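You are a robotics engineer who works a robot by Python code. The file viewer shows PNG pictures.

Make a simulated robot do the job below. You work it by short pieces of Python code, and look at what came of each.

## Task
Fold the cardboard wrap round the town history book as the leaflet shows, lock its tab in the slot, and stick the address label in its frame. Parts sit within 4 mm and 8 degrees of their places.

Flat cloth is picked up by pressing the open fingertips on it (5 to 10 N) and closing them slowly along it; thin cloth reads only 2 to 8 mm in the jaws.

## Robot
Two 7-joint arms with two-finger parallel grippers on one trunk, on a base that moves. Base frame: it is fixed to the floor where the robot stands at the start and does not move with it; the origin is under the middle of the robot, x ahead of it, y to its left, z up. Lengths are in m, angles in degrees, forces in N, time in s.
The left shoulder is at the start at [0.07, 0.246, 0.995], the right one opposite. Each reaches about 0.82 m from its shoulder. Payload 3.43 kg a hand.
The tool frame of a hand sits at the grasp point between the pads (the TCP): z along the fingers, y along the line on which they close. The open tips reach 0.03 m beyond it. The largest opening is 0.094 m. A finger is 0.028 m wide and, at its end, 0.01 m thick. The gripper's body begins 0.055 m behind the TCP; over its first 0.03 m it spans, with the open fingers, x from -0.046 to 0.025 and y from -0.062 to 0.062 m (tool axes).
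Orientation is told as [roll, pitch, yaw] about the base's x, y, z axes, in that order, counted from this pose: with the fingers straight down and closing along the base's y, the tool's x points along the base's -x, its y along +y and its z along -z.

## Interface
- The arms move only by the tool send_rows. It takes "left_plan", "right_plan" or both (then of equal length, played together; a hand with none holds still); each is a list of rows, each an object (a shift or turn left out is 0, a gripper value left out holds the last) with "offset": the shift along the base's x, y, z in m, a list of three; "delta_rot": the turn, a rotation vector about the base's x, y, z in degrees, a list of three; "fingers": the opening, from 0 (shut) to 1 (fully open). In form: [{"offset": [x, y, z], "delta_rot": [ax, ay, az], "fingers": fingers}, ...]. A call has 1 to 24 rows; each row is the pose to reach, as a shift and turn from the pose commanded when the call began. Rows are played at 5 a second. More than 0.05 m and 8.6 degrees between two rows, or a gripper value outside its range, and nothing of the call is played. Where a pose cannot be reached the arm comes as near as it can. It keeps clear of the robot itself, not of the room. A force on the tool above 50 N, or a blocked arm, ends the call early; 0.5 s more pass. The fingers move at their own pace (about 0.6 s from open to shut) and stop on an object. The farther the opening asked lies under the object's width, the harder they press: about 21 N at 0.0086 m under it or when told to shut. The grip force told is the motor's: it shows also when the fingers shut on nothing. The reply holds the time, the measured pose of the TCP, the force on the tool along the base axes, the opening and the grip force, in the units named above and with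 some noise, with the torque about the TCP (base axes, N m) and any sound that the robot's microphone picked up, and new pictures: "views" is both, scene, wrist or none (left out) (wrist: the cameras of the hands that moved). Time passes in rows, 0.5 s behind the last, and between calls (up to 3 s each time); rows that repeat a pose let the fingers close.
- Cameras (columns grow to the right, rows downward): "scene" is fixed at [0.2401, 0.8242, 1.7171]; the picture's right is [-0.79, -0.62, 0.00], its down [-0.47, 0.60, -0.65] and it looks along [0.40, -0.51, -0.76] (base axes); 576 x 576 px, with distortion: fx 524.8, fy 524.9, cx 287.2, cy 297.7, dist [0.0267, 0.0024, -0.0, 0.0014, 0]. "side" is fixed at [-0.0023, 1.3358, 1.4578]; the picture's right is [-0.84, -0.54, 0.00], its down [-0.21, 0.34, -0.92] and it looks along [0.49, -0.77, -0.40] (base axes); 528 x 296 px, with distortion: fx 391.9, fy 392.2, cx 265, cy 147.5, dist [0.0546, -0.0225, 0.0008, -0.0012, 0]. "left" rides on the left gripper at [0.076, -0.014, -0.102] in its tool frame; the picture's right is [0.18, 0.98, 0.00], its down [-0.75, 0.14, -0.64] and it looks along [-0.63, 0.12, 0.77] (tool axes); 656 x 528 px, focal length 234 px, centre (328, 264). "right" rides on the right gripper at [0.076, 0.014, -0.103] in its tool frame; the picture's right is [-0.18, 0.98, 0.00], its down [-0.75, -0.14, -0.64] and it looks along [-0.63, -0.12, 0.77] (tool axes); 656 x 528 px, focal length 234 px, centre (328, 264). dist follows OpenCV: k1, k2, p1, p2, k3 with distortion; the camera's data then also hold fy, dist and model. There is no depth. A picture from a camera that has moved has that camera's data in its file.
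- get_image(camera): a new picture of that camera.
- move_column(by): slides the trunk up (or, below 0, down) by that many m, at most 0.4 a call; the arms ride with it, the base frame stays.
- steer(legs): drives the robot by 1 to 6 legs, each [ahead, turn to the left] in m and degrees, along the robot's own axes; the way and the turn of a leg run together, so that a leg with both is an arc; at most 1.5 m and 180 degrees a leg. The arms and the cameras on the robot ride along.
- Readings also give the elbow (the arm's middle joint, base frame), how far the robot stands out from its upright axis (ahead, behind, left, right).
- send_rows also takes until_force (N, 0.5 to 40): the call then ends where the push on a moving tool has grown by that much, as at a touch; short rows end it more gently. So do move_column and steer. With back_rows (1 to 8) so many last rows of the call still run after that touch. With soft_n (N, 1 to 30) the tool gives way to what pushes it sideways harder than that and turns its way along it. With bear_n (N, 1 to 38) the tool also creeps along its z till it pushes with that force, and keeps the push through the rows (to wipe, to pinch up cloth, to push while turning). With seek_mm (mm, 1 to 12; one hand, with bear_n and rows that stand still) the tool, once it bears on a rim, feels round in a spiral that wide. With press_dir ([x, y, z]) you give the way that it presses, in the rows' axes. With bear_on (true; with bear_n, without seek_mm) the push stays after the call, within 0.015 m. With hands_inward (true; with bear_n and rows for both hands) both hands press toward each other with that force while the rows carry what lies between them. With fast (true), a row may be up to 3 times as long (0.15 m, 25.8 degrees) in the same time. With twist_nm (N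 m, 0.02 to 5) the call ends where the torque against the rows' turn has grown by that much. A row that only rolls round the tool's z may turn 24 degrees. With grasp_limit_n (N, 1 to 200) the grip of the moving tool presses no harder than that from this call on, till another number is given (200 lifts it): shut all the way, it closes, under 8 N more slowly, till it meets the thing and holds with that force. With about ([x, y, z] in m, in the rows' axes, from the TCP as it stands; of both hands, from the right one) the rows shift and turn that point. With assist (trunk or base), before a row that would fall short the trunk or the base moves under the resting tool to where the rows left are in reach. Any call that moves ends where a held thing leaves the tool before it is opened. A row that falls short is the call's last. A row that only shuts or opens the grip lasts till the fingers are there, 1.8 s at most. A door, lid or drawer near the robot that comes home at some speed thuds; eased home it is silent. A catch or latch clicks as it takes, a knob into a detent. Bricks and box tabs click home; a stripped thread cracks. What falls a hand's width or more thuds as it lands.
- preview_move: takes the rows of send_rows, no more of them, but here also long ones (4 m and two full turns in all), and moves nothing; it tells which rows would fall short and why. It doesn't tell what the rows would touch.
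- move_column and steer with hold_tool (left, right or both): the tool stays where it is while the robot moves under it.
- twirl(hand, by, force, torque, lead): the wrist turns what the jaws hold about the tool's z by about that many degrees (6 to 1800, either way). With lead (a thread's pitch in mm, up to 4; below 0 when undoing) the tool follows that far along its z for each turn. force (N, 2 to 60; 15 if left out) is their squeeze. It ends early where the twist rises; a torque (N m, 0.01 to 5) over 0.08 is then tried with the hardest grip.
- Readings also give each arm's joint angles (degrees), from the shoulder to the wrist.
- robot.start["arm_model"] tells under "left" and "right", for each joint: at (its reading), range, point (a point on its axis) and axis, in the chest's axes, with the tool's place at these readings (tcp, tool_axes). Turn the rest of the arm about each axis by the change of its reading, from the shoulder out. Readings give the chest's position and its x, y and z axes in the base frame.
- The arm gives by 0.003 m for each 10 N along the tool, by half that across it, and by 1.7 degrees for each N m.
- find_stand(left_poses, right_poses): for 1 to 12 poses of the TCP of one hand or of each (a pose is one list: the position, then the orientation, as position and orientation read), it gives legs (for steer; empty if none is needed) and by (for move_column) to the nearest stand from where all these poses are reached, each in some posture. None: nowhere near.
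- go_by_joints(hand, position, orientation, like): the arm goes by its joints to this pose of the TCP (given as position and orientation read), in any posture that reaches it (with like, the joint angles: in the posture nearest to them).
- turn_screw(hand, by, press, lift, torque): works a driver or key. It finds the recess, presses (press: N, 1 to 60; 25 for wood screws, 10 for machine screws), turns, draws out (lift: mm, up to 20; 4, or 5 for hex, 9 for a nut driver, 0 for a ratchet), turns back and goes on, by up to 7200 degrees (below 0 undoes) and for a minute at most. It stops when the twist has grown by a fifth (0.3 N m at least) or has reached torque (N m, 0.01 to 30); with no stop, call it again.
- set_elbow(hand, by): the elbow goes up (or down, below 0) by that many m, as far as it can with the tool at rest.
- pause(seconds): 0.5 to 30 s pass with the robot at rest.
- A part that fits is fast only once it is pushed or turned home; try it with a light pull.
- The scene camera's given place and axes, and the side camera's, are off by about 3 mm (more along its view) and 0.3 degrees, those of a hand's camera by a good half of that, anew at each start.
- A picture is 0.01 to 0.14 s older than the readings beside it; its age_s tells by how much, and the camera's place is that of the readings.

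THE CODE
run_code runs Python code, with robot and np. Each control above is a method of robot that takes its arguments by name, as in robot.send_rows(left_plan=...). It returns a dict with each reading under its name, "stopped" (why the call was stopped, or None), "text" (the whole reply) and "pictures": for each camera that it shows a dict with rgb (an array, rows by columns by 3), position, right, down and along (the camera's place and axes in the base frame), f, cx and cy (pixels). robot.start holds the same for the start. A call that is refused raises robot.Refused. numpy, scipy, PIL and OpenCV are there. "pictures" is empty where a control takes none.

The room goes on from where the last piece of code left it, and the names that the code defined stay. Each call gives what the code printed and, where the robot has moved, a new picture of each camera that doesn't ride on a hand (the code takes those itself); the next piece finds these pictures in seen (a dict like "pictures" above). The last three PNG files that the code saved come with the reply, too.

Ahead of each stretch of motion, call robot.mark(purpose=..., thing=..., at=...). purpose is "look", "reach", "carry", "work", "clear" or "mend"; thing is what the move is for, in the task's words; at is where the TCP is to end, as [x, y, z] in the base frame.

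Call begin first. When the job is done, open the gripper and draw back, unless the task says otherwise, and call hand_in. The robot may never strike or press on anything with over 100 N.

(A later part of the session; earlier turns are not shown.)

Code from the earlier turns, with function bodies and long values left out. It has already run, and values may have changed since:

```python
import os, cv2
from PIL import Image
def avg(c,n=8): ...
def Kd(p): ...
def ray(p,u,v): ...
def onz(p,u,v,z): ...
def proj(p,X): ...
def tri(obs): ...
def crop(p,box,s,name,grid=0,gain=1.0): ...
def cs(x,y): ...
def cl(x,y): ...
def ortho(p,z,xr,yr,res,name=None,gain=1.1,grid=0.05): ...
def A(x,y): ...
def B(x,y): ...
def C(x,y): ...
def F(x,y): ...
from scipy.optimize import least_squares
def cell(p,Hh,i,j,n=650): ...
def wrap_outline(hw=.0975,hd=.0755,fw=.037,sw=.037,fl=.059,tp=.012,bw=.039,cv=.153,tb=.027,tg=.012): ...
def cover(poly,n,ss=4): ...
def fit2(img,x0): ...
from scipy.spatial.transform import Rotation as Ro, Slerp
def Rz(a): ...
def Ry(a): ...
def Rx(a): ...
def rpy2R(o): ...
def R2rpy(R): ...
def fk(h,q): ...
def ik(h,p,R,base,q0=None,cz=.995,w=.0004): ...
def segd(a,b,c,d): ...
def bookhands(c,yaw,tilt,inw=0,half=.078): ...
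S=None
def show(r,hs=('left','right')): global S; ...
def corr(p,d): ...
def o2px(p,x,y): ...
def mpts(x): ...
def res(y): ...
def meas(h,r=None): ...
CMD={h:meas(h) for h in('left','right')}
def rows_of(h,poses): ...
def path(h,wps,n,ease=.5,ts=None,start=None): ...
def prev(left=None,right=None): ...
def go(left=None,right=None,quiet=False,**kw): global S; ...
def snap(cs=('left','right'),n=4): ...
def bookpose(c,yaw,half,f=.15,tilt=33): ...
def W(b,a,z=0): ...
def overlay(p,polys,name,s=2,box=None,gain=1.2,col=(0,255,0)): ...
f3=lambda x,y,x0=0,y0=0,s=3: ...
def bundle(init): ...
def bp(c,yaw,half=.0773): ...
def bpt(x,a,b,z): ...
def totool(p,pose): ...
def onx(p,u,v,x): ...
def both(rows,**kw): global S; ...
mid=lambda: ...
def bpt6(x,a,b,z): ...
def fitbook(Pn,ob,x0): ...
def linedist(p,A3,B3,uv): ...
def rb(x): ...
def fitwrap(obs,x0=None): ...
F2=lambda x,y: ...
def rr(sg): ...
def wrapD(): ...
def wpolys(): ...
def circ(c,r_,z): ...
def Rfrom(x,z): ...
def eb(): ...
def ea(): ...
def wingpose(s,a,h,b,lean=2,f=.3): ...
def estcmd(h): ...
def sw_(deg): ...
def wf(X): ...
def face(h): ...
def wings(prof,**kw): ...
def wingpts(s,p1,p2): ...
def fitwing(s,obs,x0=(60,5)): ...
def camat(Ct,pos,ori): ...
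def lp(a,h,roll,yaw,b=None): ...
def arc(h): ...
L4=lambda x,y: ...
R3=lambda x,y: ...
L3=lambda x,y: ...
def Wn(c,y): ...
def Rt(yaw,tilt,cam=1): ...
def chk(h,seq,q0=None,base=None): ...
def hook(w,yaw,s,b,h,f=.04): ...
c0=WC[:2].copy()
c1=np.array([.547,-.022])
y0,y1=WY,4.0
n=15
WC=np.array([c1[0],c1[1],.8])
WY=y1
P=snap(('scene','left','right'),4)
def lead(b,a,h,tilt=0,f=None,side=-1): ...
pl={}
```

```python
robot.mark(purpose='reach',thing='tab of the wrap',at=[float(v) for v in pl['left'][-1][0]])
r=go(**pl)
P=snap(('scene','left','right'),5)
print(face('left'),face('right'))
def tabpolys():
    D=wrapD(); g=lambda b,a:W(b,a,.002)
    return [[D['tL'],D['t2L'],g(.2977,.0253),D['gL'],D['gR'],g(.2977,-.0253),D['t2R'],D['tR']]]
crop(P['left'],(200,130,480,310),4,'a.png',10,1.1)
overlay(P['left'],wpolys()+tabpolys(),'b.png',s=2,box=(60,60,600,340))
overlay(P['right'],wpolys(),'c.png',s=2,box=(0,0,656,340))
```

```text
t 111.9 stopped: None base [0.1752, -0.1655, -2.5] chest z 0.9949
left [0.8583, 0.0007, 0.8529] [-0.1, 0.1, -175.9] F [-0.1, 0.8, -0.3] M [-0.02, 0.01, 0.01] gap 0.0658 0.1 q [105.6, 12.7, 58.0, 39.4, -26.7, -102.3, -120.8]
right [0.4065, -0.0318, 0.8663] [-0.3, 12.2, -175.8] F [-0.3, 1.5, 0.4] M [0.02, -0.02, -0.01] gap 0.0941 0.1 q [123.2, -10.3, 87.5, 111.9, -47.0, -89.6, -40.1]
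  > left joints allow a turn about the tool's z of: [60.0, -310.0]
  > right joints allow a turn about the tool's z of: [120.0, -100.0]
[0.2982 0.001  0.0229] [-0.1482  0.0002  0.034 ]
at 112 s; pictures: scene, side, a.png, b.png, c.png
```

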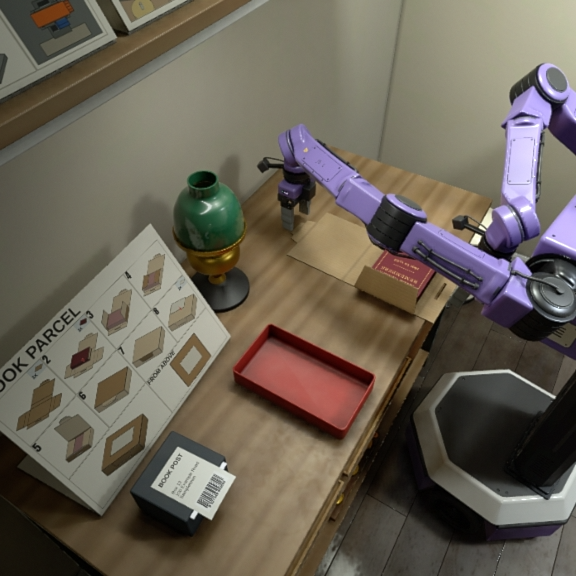

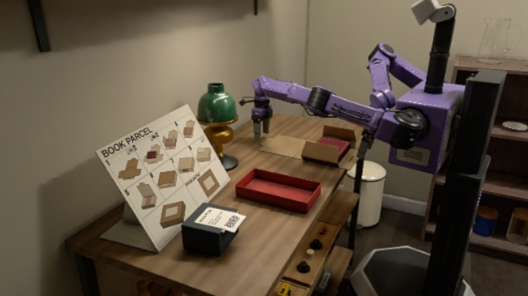

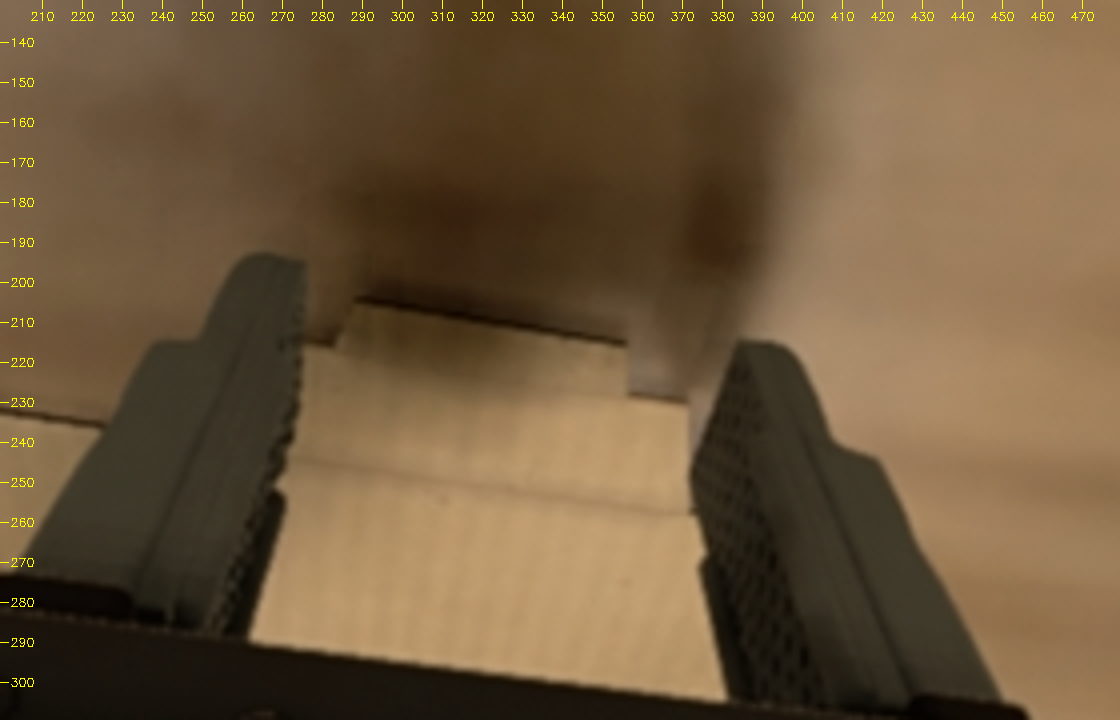

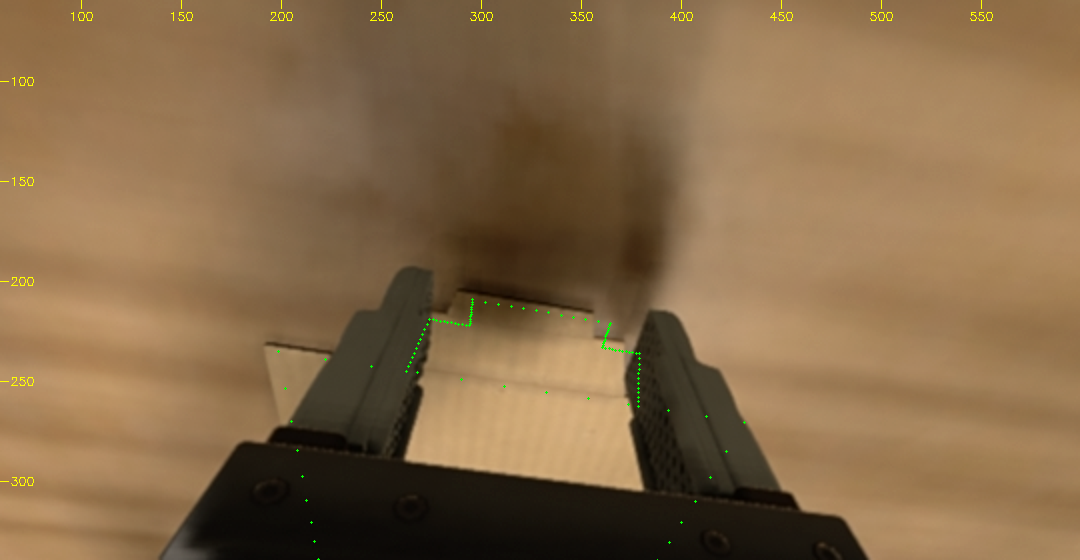

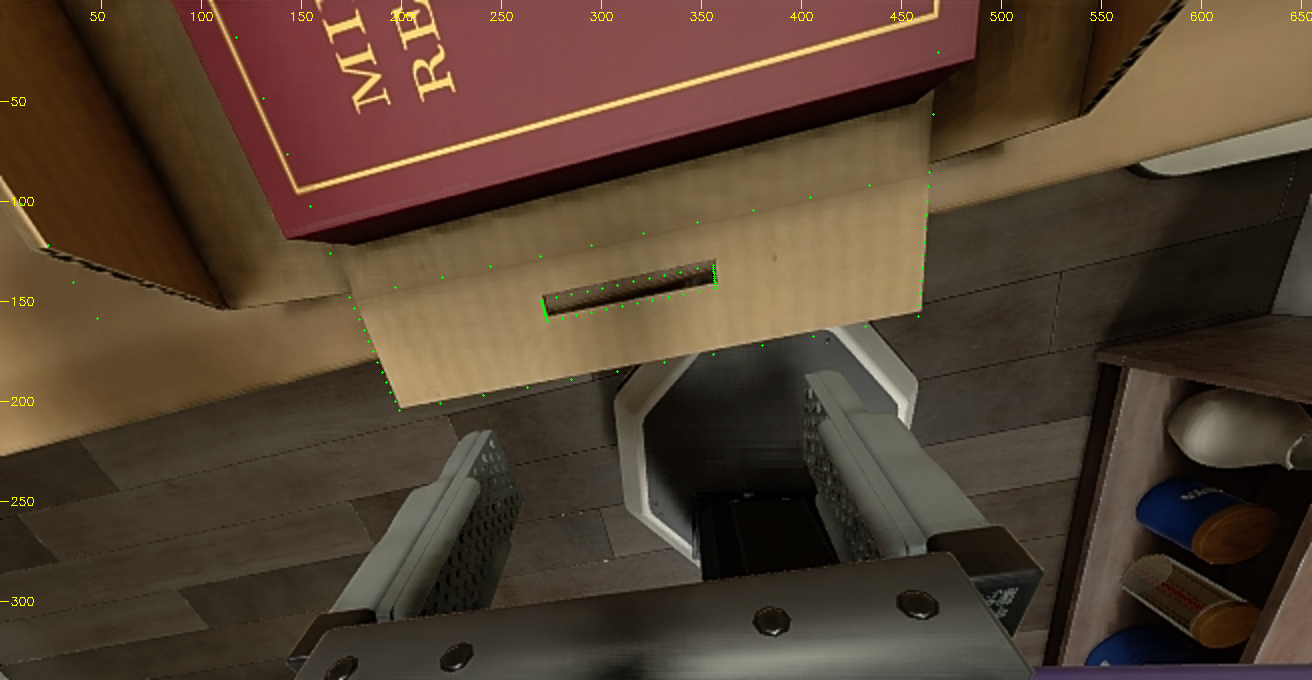

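```python
Pl=snap(('left',),24)['left']
def worth(p,h,br,ar,res,name=None,gain=1.):
    bs=np.arange(br[1],br[0],-res); as_=np.arange(ar[1],ar[0],-res)
    B,A=np.meshgrid(bs,as_,indexing='ij')
    pts=WC+np.stack([B.ravel(),A.ravel(),np.full(B.size,h)],1)@Rz(WY).T
    uv=proj(p,pts).astype(np.float32).reshape(B.shape+(2,))
    a=cv2.remap(p['rgb'].astype(np.float32),uv[...,0],uv[...,1],cv2.INTER_CUBIC)
    if name: Image.fromarray(np.clip(a*gain,0,255).astype(np.uint8)).save(name)
    return a,bs,as_
a,bs,as_=worth(Pl,.002,(.255,.32),(-.05,.06),.0001)
g=a.mean(2); hp=g-cv2.GaussianBlur(g,(0,0),25)
Image.fromarray(np.vstack([np.clip(a*1.2,0,255),np.repeat(np.clip(128+hp*12,0,255)[...,None],3,2)]).astype(np.uint8)).save('a.png')
m=(as_>-.012)&(as_<.022); prof=g[:,m].mean(1)
print([(round(b,4),round(float(v),1)) for b,v in zip(bs[::8],prof[::8])])
Ps=avg('scene',24)
crop(Ps,(20,330,220,490),6,'b.png',0,1.15)
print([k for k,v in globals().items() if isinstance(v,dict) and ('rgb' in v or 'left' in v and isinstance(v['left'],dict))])
```

```text
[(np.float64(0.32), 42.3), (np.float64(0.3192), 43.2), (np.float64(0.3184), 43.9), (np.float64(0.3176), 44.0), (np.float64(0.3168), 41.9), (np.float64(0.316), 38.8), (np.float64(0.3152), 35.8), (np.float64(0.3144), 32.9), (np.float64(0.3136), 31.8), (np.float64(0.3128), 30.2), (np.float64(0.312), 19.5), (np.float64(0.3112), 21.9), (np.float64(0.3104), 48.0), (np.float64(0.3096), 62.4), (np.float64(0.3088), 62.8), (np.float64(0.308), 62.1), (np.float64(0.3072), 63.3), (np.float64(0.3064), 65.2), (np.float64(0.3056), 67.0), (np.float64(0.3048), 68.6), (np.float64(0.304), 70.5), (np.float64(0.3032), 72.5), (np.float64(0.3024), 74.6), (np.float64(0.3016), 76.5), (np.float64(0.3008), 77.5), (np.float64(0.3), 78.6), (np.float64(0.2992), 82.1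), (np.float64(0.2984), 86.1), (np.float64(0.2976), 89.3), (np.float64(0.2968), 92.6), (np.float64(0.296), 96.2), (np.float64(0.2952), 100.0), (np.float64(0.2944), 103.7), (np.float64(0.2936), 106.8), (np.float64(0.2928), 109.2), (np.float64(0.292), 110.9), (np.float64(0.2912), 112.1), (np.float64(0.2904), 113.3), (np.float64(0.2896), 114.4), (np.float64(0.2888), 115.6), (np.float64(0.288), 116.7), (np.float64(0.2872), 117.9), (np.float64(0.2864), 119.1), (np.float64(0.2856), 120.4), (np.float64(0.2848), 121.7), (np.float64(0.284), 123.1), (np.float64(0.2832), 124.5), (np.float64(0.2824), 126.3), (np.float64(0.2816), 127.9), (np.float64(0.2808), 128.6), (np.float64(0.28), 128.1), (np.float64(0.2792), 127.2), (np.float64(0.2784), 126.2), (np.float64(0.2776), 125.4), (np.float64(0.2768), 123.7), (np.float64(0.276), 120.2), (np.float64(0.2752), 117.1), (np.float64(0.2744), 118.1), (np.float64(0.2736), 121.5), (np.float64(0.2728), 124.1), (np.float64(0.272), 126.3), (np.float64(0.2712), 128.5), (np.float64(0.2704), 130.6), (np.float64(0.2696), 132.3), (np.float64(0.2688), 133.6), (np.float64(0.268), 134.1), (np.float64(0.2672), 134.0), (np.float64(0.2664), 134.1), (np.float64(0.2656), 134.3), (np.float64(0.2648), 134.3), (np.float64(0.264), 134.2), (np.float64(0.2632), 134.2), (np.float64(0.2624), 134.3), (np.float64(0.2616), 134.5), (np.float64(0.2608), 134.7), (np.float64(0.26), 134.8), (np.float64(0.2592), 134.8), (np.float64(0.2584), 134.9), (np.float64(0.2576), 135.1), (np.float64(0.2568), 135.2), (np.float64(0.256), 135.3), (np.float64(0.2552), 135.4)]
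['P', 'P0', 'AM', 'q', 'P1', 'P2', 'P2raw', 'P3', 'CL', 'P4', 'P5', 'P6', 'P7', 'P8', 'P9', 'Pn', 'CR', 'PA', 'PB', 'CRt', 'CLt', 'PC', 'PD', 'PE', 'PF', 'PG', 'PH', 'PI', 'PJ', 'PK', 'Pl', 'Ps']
at 112 s; pictures: a.png, b.png
```

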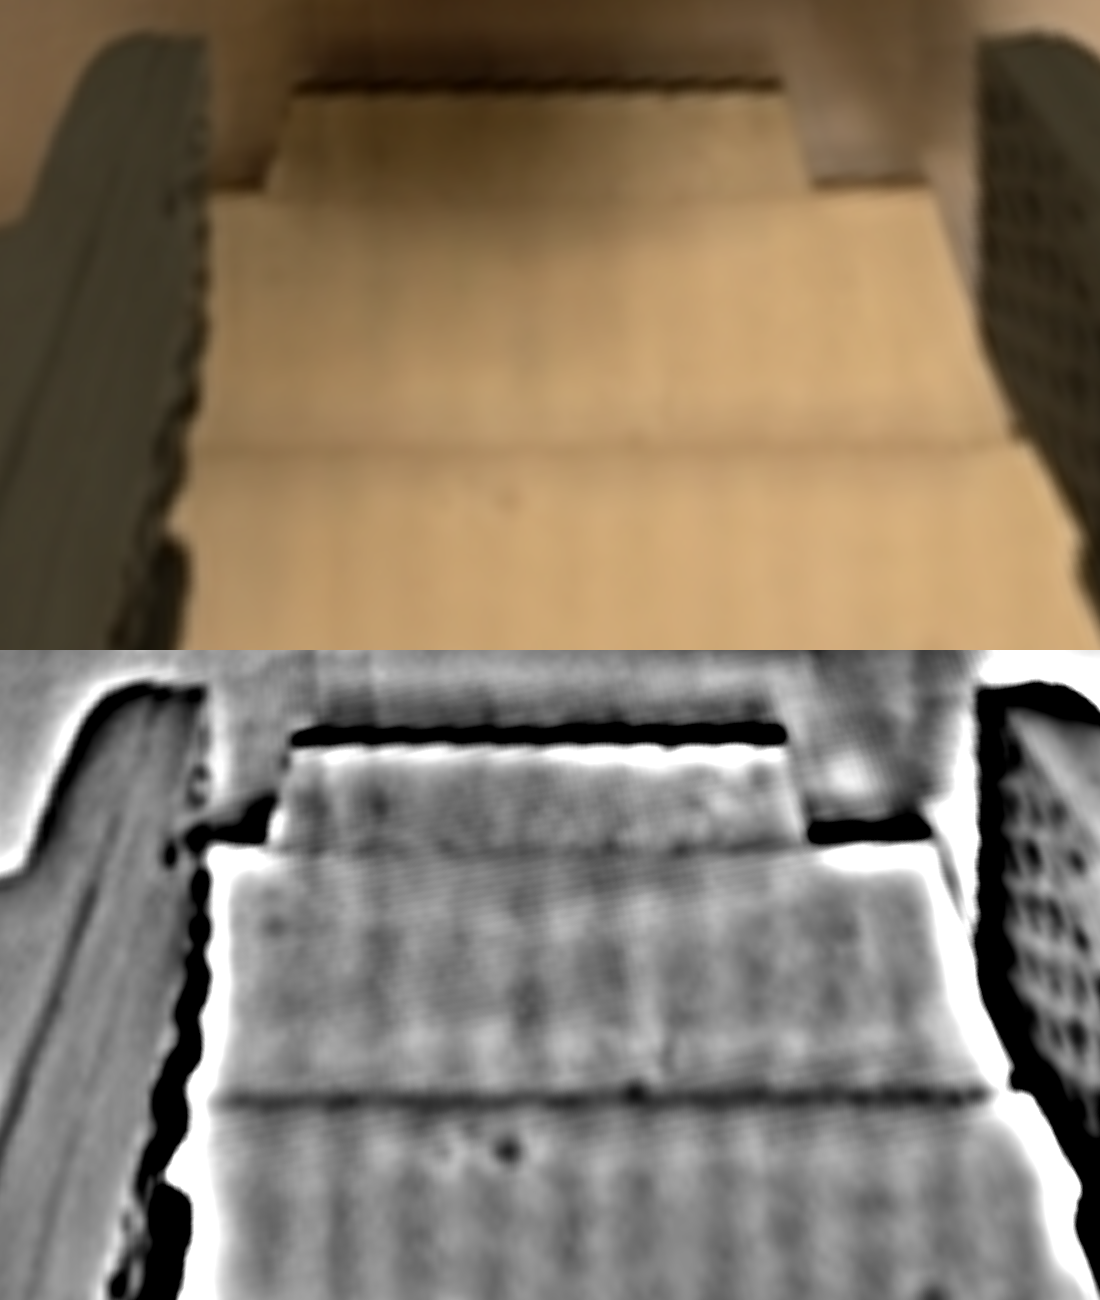

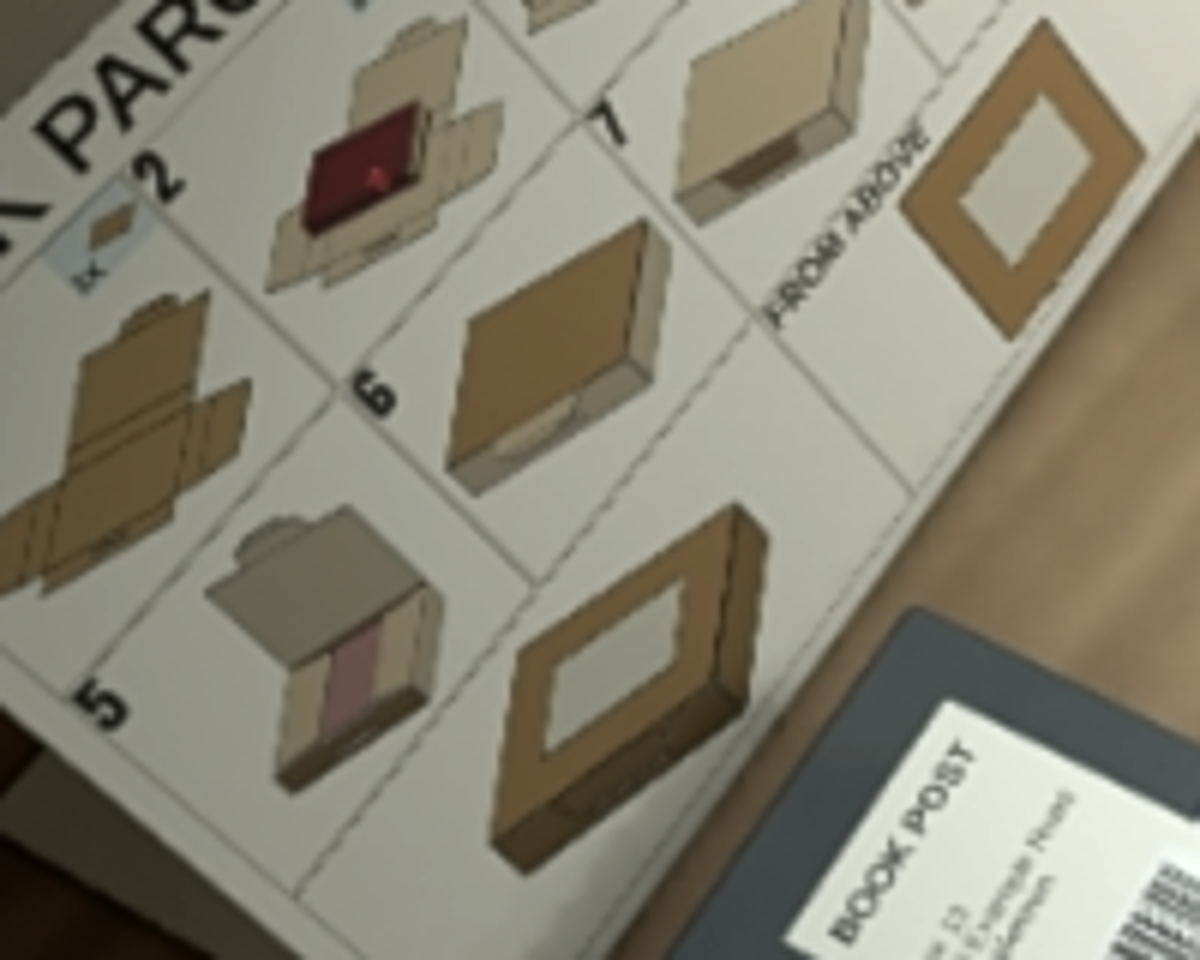

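```python
Ps=avg('scene',40)
# homography from leaflet corners in the scene picture (TL,TR,BR,BL)
img=Ps['rgb'].astype(np.float32)
from scipy.signal import fftconvolve
def rl(im,sig,n):
    est=im.copy()
    for i in range(n):
        est=est*cv2.GaussianBlur(im/(cv2.GaussianBlur(est,(0,0),sig)+1e-3),(0,0),sig)
    return est
sh=rl(img+1,.8,12)
def rect(c,ex,ey,w,h,s,im):
    ex=np.array(ex,float); ey=np.array(ey,float)
    X,Y=np.meshgrid((np.arange(w)-w/2)/s,(np.arange(h)-h/2)/s)
    U=c[0]+X*ex[0]+Y*ey[0]; V=c[1]+X*ex[1]+Y*ey[1]
    return cv2.remap(im,U.astype(np.float32),V.astype(np.float32),cv2.INTER_LANCZOS4)
ex=[.66,-.75]; ey=[.62,.6]
t=[rect(c,ex,ey,660,480,11,sh) for c in((74,437),(112,389),(148,346),(124,444))]
Image.fromarray(np.clip(np.vstack([np.hstack(t[:2]),np.hstack(t[2:])])*1.35,0,255).astype(np.uint8)).save('a.png')
t=[rect(c,[1,0],[0,1],660,480,22,sh) for c in((110,400),(146,357),(124,461),(67,420))]
Image.fromarray(np.clip(np.vstack([np.hstack(t[:2]),np.hstack(t[2:])])*1.6,0,255).astype(np.uint8)).save('b.png')
```

```text
at 112 s; pictures: a.png, b.png
```

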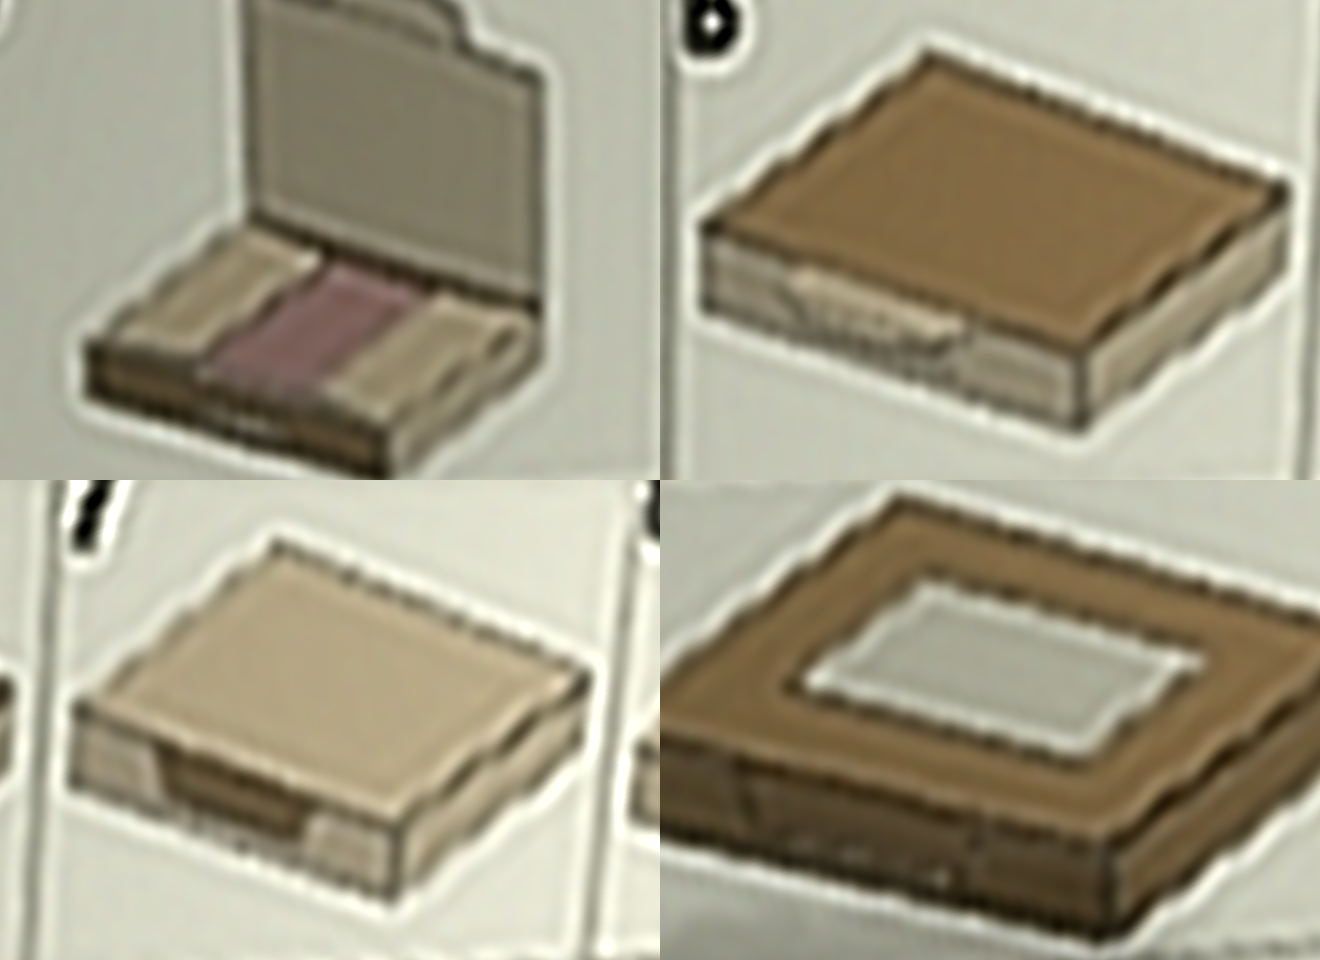

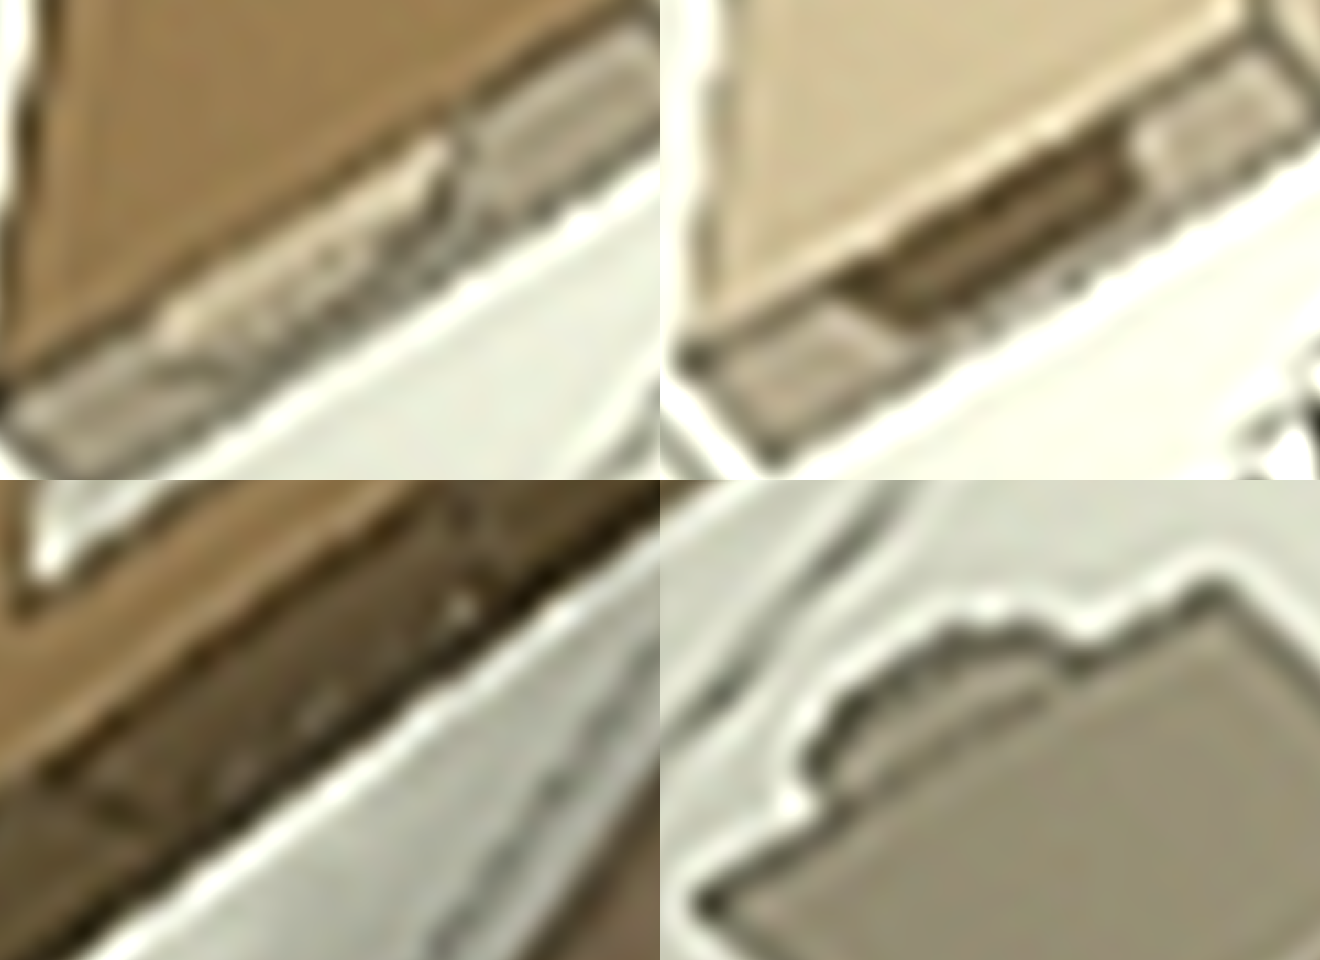

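```python
PL=P
obs=[(P['right'],'ffL',f3(400,407,0,0,2)),(P['right'],'ffR',f3(921,311,0,0,2)),(P['right'],'sLf',f3(547,316,0,0,2)),(P['right'],'sRf',f3(717,282,0,0,2)),
     (P['left'],'cL',f3(264,345,60,60,2)),(P['left'],'gL',f3(356,301,200,130,4)),(P['left'],'gR',f3(627,347,200,130,4)),(P['left'],'t2R',f3(688,405,200,130,4))]
x=fitwrap(obs); WC=np.array([x[0],x[1],.8]); WY=x[2]
for nm,q in(('shoulderL',(335,348)),('shoulderR',(630,396)),('tipL',(356,301)),('tipR',(627,347))):
    print(nm,wf(onz(P['left'],*f3(*q,200,130,4),.8025)))
print('front edge',[wf(onz(P['right'],*f3(*q,0,0,2),.8025)) for q in((400,407),(921,311))])
print('table edge',[wf(onz(P['right'],*f3(*q,0,0,2),.8)) for q in((2,457),(372,357),(930,215),(1300,120))])
print('book',[wf(onz(P['right'],*f3(*q,0,0,2),.833)) for q in((286,238),(975,58))])
# finger corners seen vs. kinematics
p,R=meas('left'); g=S['left_finger_gap']/2
print(proj(P['left'],[p+R@[.014,-g,.03],p+R@[.014,g,.03]]),f3(305,262,200,130,4),f3(737,340,200,130,4))
print(face('left'),face('right'))
```

```text
wrap [ 0.5488 -0.0206  4.8663] [-0.4  1.1 -0.1 -2.8 -0.4  0.3 -1.1 -1.1 -0.5  1.7 -1.1  1.1  1.2  0.7
  1.3  1.6]
shoulderL [0.2998 0.0277 0.0025]
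shoulderR [ 0.2992 -0.0273  0.0025]
tipL [0.3096 0.0245 0.0025]
tipR [ 0.309  -0.0242  0.0025]
front edge [array([-0.1136,  0.0954,  0.0025]), array([-0.1161, -0.0963,  0.0025])]
table edge [array([-0.1021,  0.2797,  0.    ]), array([-0.0946,  0.0991,  0.    ]), array([-0.0887, -0.0984,  0.    ]), array([-0.0855, -0.1978,  0.    ])]
book [array([-0.0605,  0.0865,  0.033 ]), array([-0.0603, -0.0914,  0.033 ])]
[[280.23215339 195.89484213]
 [386.9213557  214.50281621]] [275.75 195.  ] [383.75 214.5 ]
[ 0.2963 -0.0048  0.0229] [-0.1501  0.0012  0.034 ]
at 112 s; pictures: none, as the robot has not moved
```

```python
WY=4.3; WC=np.array([.5487,-.0206,.8]); BS=.2995
pl={}
pl['left']=path('left',[lead(BS+.0022,0,.008,0,.68),lead(BS+.0018,0,-.001,0,.68)],6,ease=.8,ts=[.6,1])
pl['right']=path('right',[lead(-.1225,0,.008,12,1,1),lead(-.1148-.003+.0042,0,-.018,12,1,1)],6,ease=.8,ts=[.5,1])
prev(**pl)
robot.mark(purpose='reach',thing='tab of the wrap',at=[float(v) for v in pl['left'][-1][0]])
r=go(**pl)
print(face('left'),wf(meas('right')[0]+meas('right')[1]@[.014,0,.03]))
P=snap(('left','right'),4)
crop(P['left'],(230,150,440,290),5,'a.png',10,1.5)
crop(P['right'],(100,60,560,300),3,'b.png',20,1.1)
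```

```text
preview: every row is in reach
t 113.4 stopped: None base [0.1752, -0.1655, -2.5] chest z 0.9971
left [0.8634, 0.0022, 0.8306] [-0.1, 0.0, -175.4] F [-0.2, 0.5, 0.1] M [-0.03, 0.03, 0.0] gap 0.0638 0.0 q [102.9, 11.7, 57.3, 37.2, -27.6, -100.0, -122.4]
right [0.4155, -0.0307, 0.8084] [-0.3, 12.1, -175.8] F [-0.2, -0.2, -0.9] M [0.01, 0.01, 0.0] gap 0.0941 0.0 q [117.9, -13.1, 80.2, 111.9, -56.9, -83.7, -39.9]
  > left joints allow a turn about the tool's z of: [50.0, -310.0]
  > right joints allow a turn about the tool's z of: [70.0, -150.0]
[ 0.3015 -0.0009  0.0006] [-0.1136  0.     -0.018 ]
at 113 s; pictures: scene, side, a.png, b.png
```

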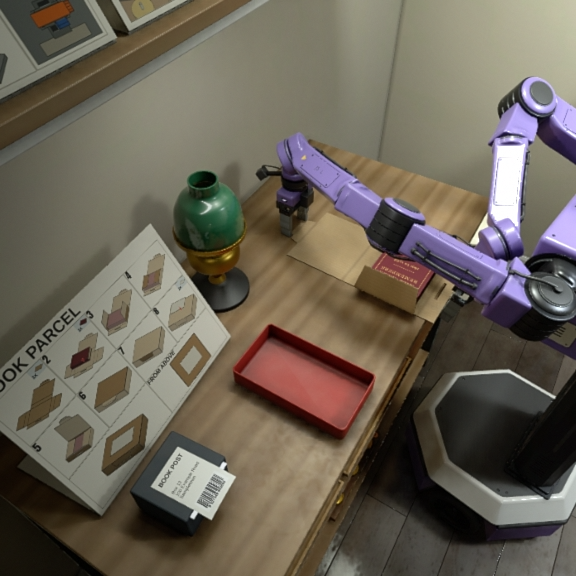

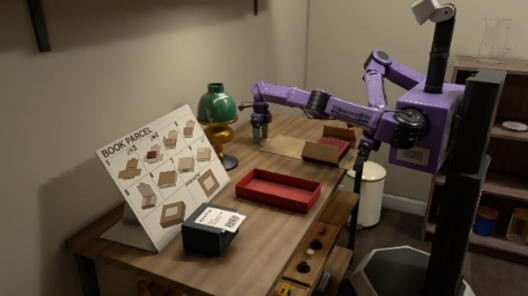

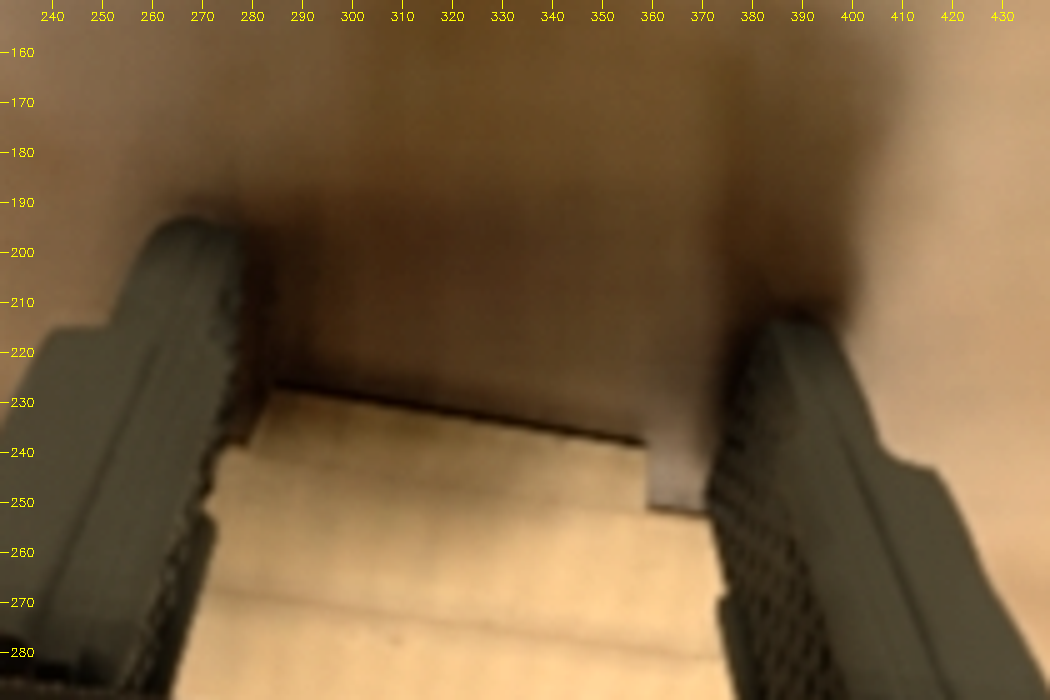

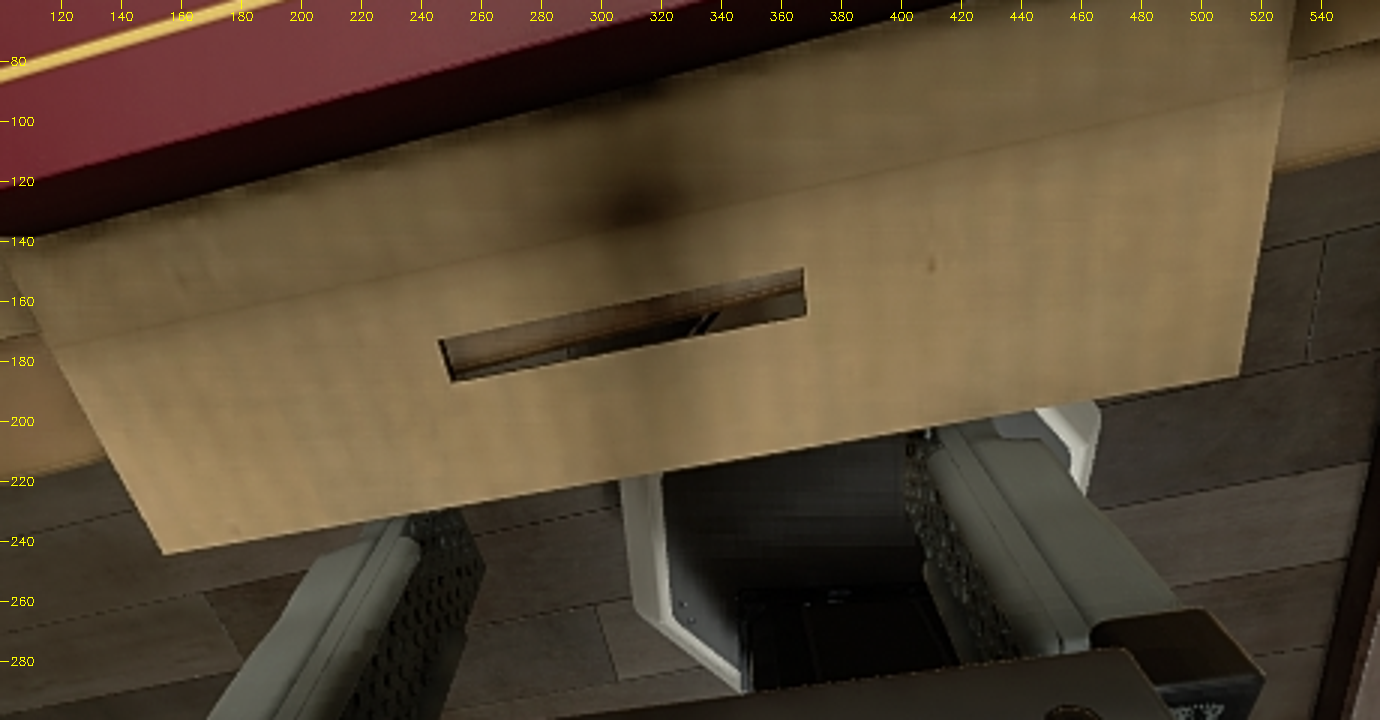

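```python
a=lead(BS+.0012,.0018,-.0028,0,.68)
pl=[a,a[:2]+(.4,),a[:2]+(.4,),a[:2]+(.4,)]
robot.mark(purpose='reach',thing='tab of the wrap',at=[float(v) for v in a[0]])
r=go(left=pl,grasp_limit_n=14)
print(face('left'))
P=snap(('left',),6)
crop(P['left'],(230,150,440,290),5,'a.png',10,1.5)
```

```text
t 114.7 stopped: None base [0.1752, -0.1655, -2.5] chest z 0.9971
left [0.8609, 0.0034, 0.8305] [0.0, 0.1, -175.3] F [0.4, -0.6, 3.6] M [0.02, 0.03, 0.27] gap 0.0526 12.3 q [103.1, 12.2, 57.2, 37.9, -27.7, -99.5, -122.5]
  > left joints allow a turn about the tool's z of: [50.0, -310.0]
[0.2992 0.0004 0.0005]
at 115 s; pictures: scene, side, a.png
```

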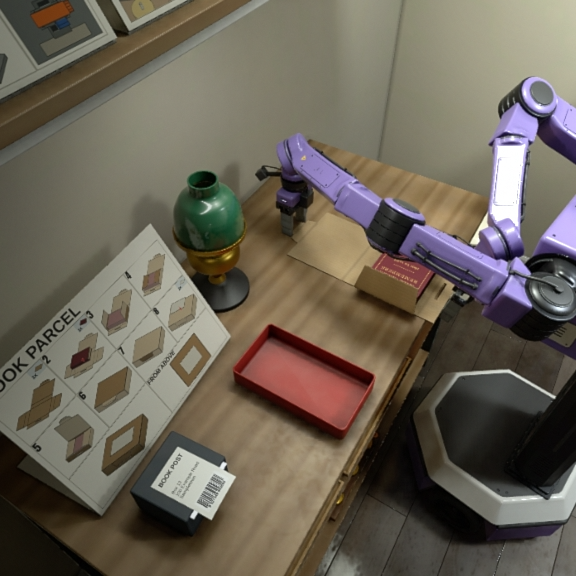

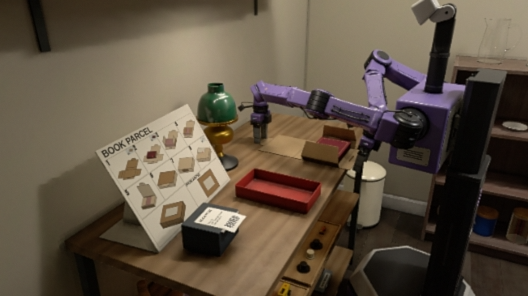

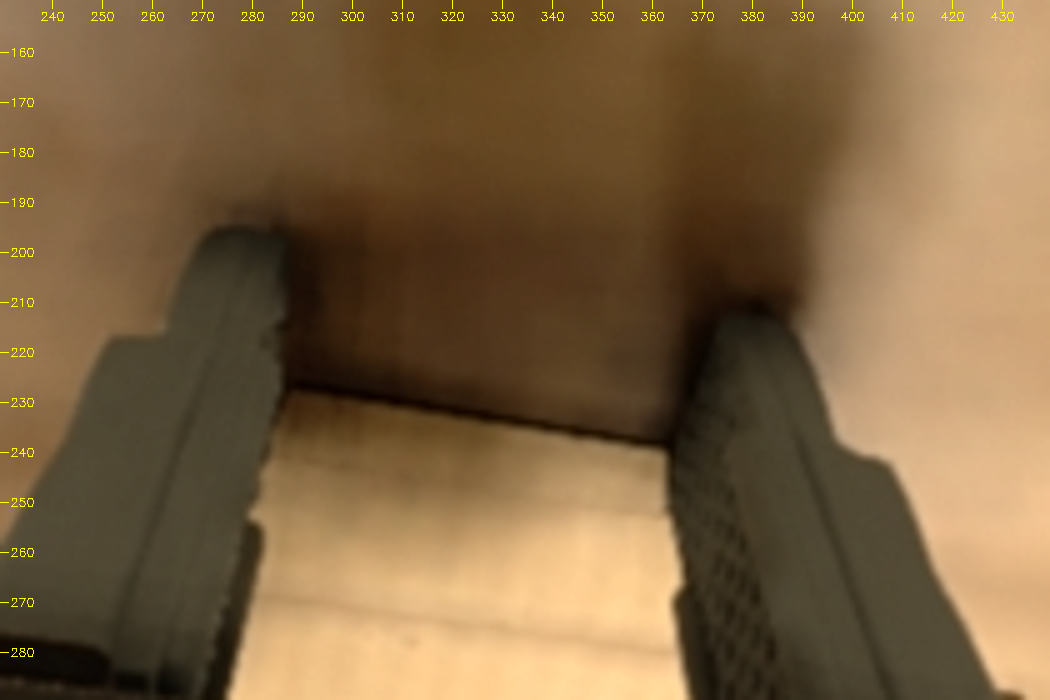

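```python
def rot_about(pose,c,axis,deg,f=None,shift=0):
    Q=Ro.from_rotvec(np.array(axis)*np.radians(deg)).as_matrix()
    return (c+Q@(pose[0]-c)+shift,Q@pose[1],f)
T0=CMD['left']; HC=T0[0]+T0[1]@[-.0155,0,.029]
print(wf(HC))
pl=[rot_about(T0,HC,-ea(),d) for d in(3,8,14,20,25,28)]
print(R2rpy(pl[-1][1]),wf(pl[-1][0]))
robot.mark(purpose='work',thing='tab of the wrap',at=[float(v) for v in pl[-1][0]])
r=go(left=pl)
print(face('left'),S['right_ft_force'])
P=snap(('left','scene','side'),6)
crop(P['left'],(230,150,440,290),5,'a.png',10,1.5)
crop(P['scene'],(260,190,350,270),10,'b.png',10,1.2)
```

```text
[ 0.2992  0.0018 -0.0018]
[   0.    28.  -175.7] [0.2993 0.0018 0.0311]
t 116.7 stopped: None base [0.1752, -0.1655, -2.5] chest z 0.9976
left [0.848, 0.0025, 0.833] [-0.1, 28.4, -175.6] F [6.7, -0.8, 2.8] M [0.16, -0.13, -0.01] gap 0.052 12.3 q [118.8, 28.0, 47.9, 82.9, -69.5, -60.0, -104.2]
  > left joints allow a turn about the tool's z of: [70.0, -340.0]
[ 0.3021  0.0006 -0.    ] [-2.8, 0.6, 1.5]
at 117 s; pictures: scene, side, a.png, b.png
```

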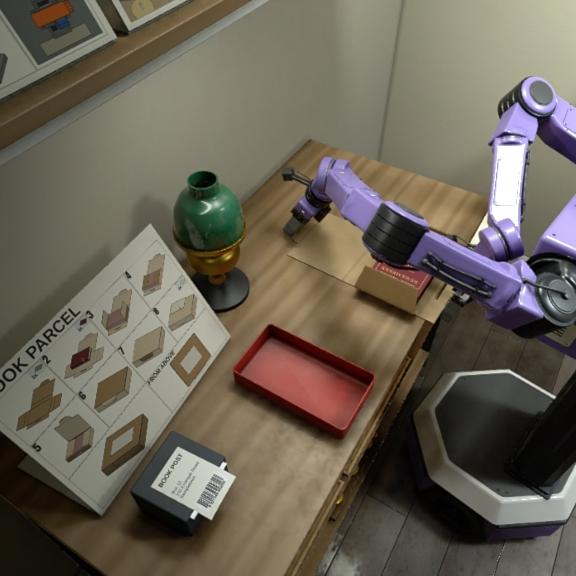

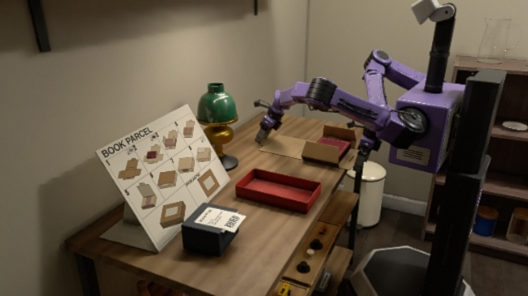

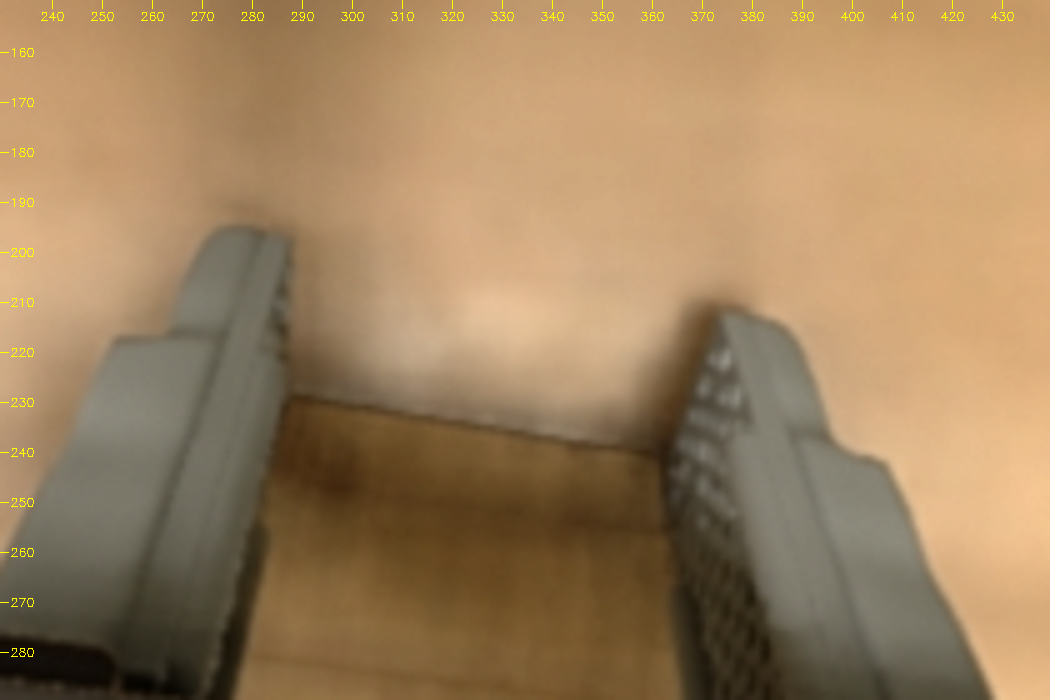

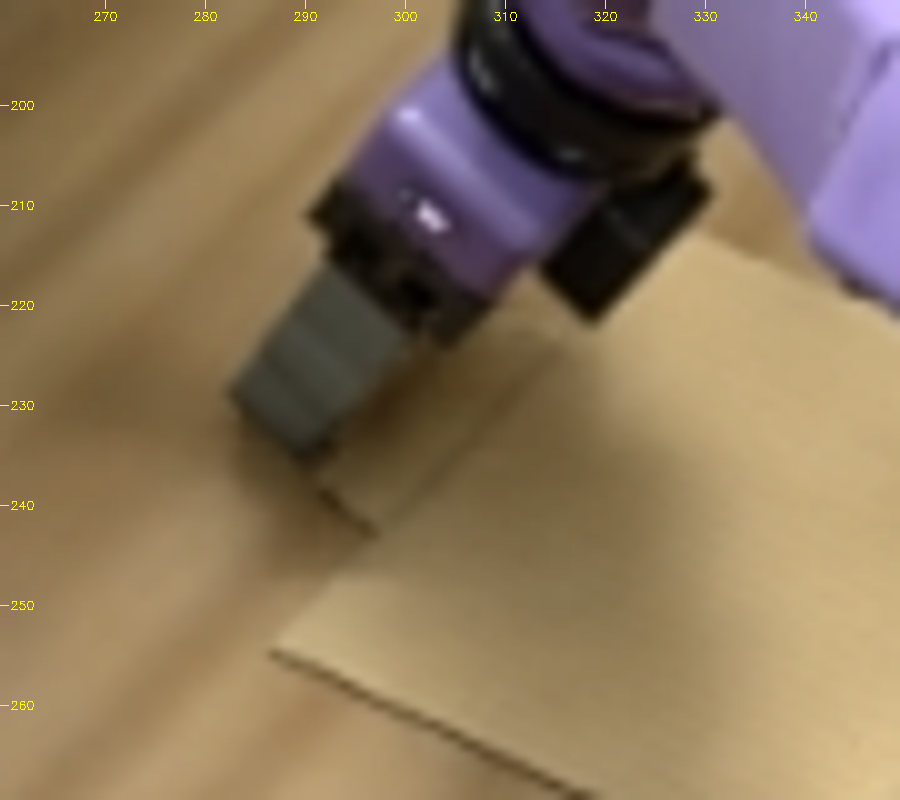

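```python
img=Ps['rgb'].astype(np.float32)
# rough corners from rectified view (centre (148,346), 11 px per scene px, tile offset y=480)
def unrect(c,X,Y): 
    X=(X-330)/11; Y=(Y-240)/11; return np.array([c[0]+X*ex[0]+Y*ey[0],c[1]+X*ex[1]+Y*ey[1]])
hw,hd,H=.0965,.0741,.0419
def init(c,pts):
    A=[];B=[]
    for X3,uv in pts: A.append([*X3,1]); B.append(unrect(c,*uv))
    return np.linalg.lstsq(np.array(A),np.array(B),rcond=None)[0]
M7=init((148,346),[((-hd-.005,hw,H),(70,225)),((-hd-.005,-hw,H),(400,340)),((hd,-hw,H),(592,195)),((hd,hw,H),(275,60)),((-hd,hw,0),(75,305)),((-hd,-hw,0),(400,425)),((hd,-hw,0),(590,250))])
MF=init((124,444),[((-hd-.005,-hw,H),(445,355)),((hd,hw,H),(240,15)),((-hd,-hw,0),(445,460)),((-hd-.005,hw,H),(-15,245)),((hd,-hw,H),(690,140))])
def layers(M,e,phi,Lt,box,SS=8,lw=1,tongue=None):
    w,h=(box[2]-box[0])*SS,(box[3]-box[1])*SS
    lab=np.zeros((h,w),np.uint8)
    def pj(P): return np.round(((np.c_[np.array(P),np.ones(len(P))]@M-box[:2]+.5)*SS-.5)*16).astype(np.int32)
    def poly(P,k):
        cv2.fillPoly(lab,[pj(P)],k,cv2.LINE_8,4); cv2.polylines(lab,[pj(P)],True,6,lw,cv2.LINE_8,4)
    poly([(-hd,-hw,0),(hd,-hw,0),(hd,-hw,H),(-hd,-hw,H)],1)
    poly([(-hd,-hw,0),(-hd,hw,0),(-hd,hw,H),(-hd,-hw,H)],2)
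    b1,h1=-hd-e+Lt*np.sin(np.radians(phi)),H-Lt*np.cos(np.radians(phi))
    poly([(-hd-e,-.048,H),(-hd-e,.048,H),(b1,.040,h1),(b1,-.040,h1)],4)
    poly([(-hd-e,-hw,H),(-hd-e,hw,H),(hd,hw,H),(hd,-hw,H)],3)
    return lab
def fitdraw(M0,box,e,phi,Lt=.0251,mask=None,show_=None):
    box=np.array(box); tgt=img[box[1]:box[3],box[0]:box[2]]
    def model(x):
        M=M0+np.array([[x[0]*6,x[1]*6],[x[2]*6,x[3]*6],[x[4]*24,x[5]*24],[x[6],x[7]]])
        lab=layers(M,e,phi,Lt,box,12,2)
        L=[cv2.resize(cv2.GaussianBlur((lab==k).astype(np.float32),(0,0),12*abs(x[8])),tgt.shape[1::-1],interpolation=cv2.INTER_AREA) for k in(0,1,2,3,4,6)]
        return np.stack(L,-1),M
    L,_=model(np.r_[np.zeros(8),.6]); m=cv2.dilate((L[...,0]<.7).astype(np.uint8),np.ones((4,4)))>0
    def f(x,ret=False):
        L,M=model(x); A=L[m]; c=np.linalg.lstsq(A,tgt[m],rcond=None)[0]
        if ret: return L@c,c,M
        return (A@c-tgt[m]).ravel()
    def J(x): return np.array([(f(x+d*.12)-f(x-d*.12))/.24 for d in np.eye(9)]).T
    s=least_squares(f,np.r_[np.zeros(8),.6],jac=J,max_nfev=12)
    return s.cost,f(s.x,True),tgt
box7=(125,322,172,374); res={}
for e in(.003,.006,.009):
    for phi in(0,9,18):
        c,(im,col,M),tgt=fitdraw(M7,box7,e,phi); res[e,phi]=(im,col,M); print(e,phi,round(c),end=' | ')
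    print()
up=lambda a:cv2.resize(np.clip(a*1.4,0,255).astype(np.uint8),None,fx=9,fy=9,interpolation=cv2.INTER_CUBIC)
Image.fromarray(np.vstack([np.hstack([up(tgt),up(res[.009,0][0]),up(res[.009,18][0])]),np.hstack([up(tgt),up(90+2*(tgt-res[.009,0][0])),up(90+2*(tgt-res[.009,18][0]))])])).save('a.png')
crop(PL['right'],(0,80,130,170),9,'b.png',10,1.3)
```

```text
0.003 0 50872 | 0.003 9 58668 | 0.003 18 75800 | 
0.006 0 50041 | 0.006 9 55664 | 0.006 18 70441 | 
0.009 0 51345 | 0.009 9 52221 | 0.009 18 64110 |
at 117 s; pictures: a.png, b.png
```

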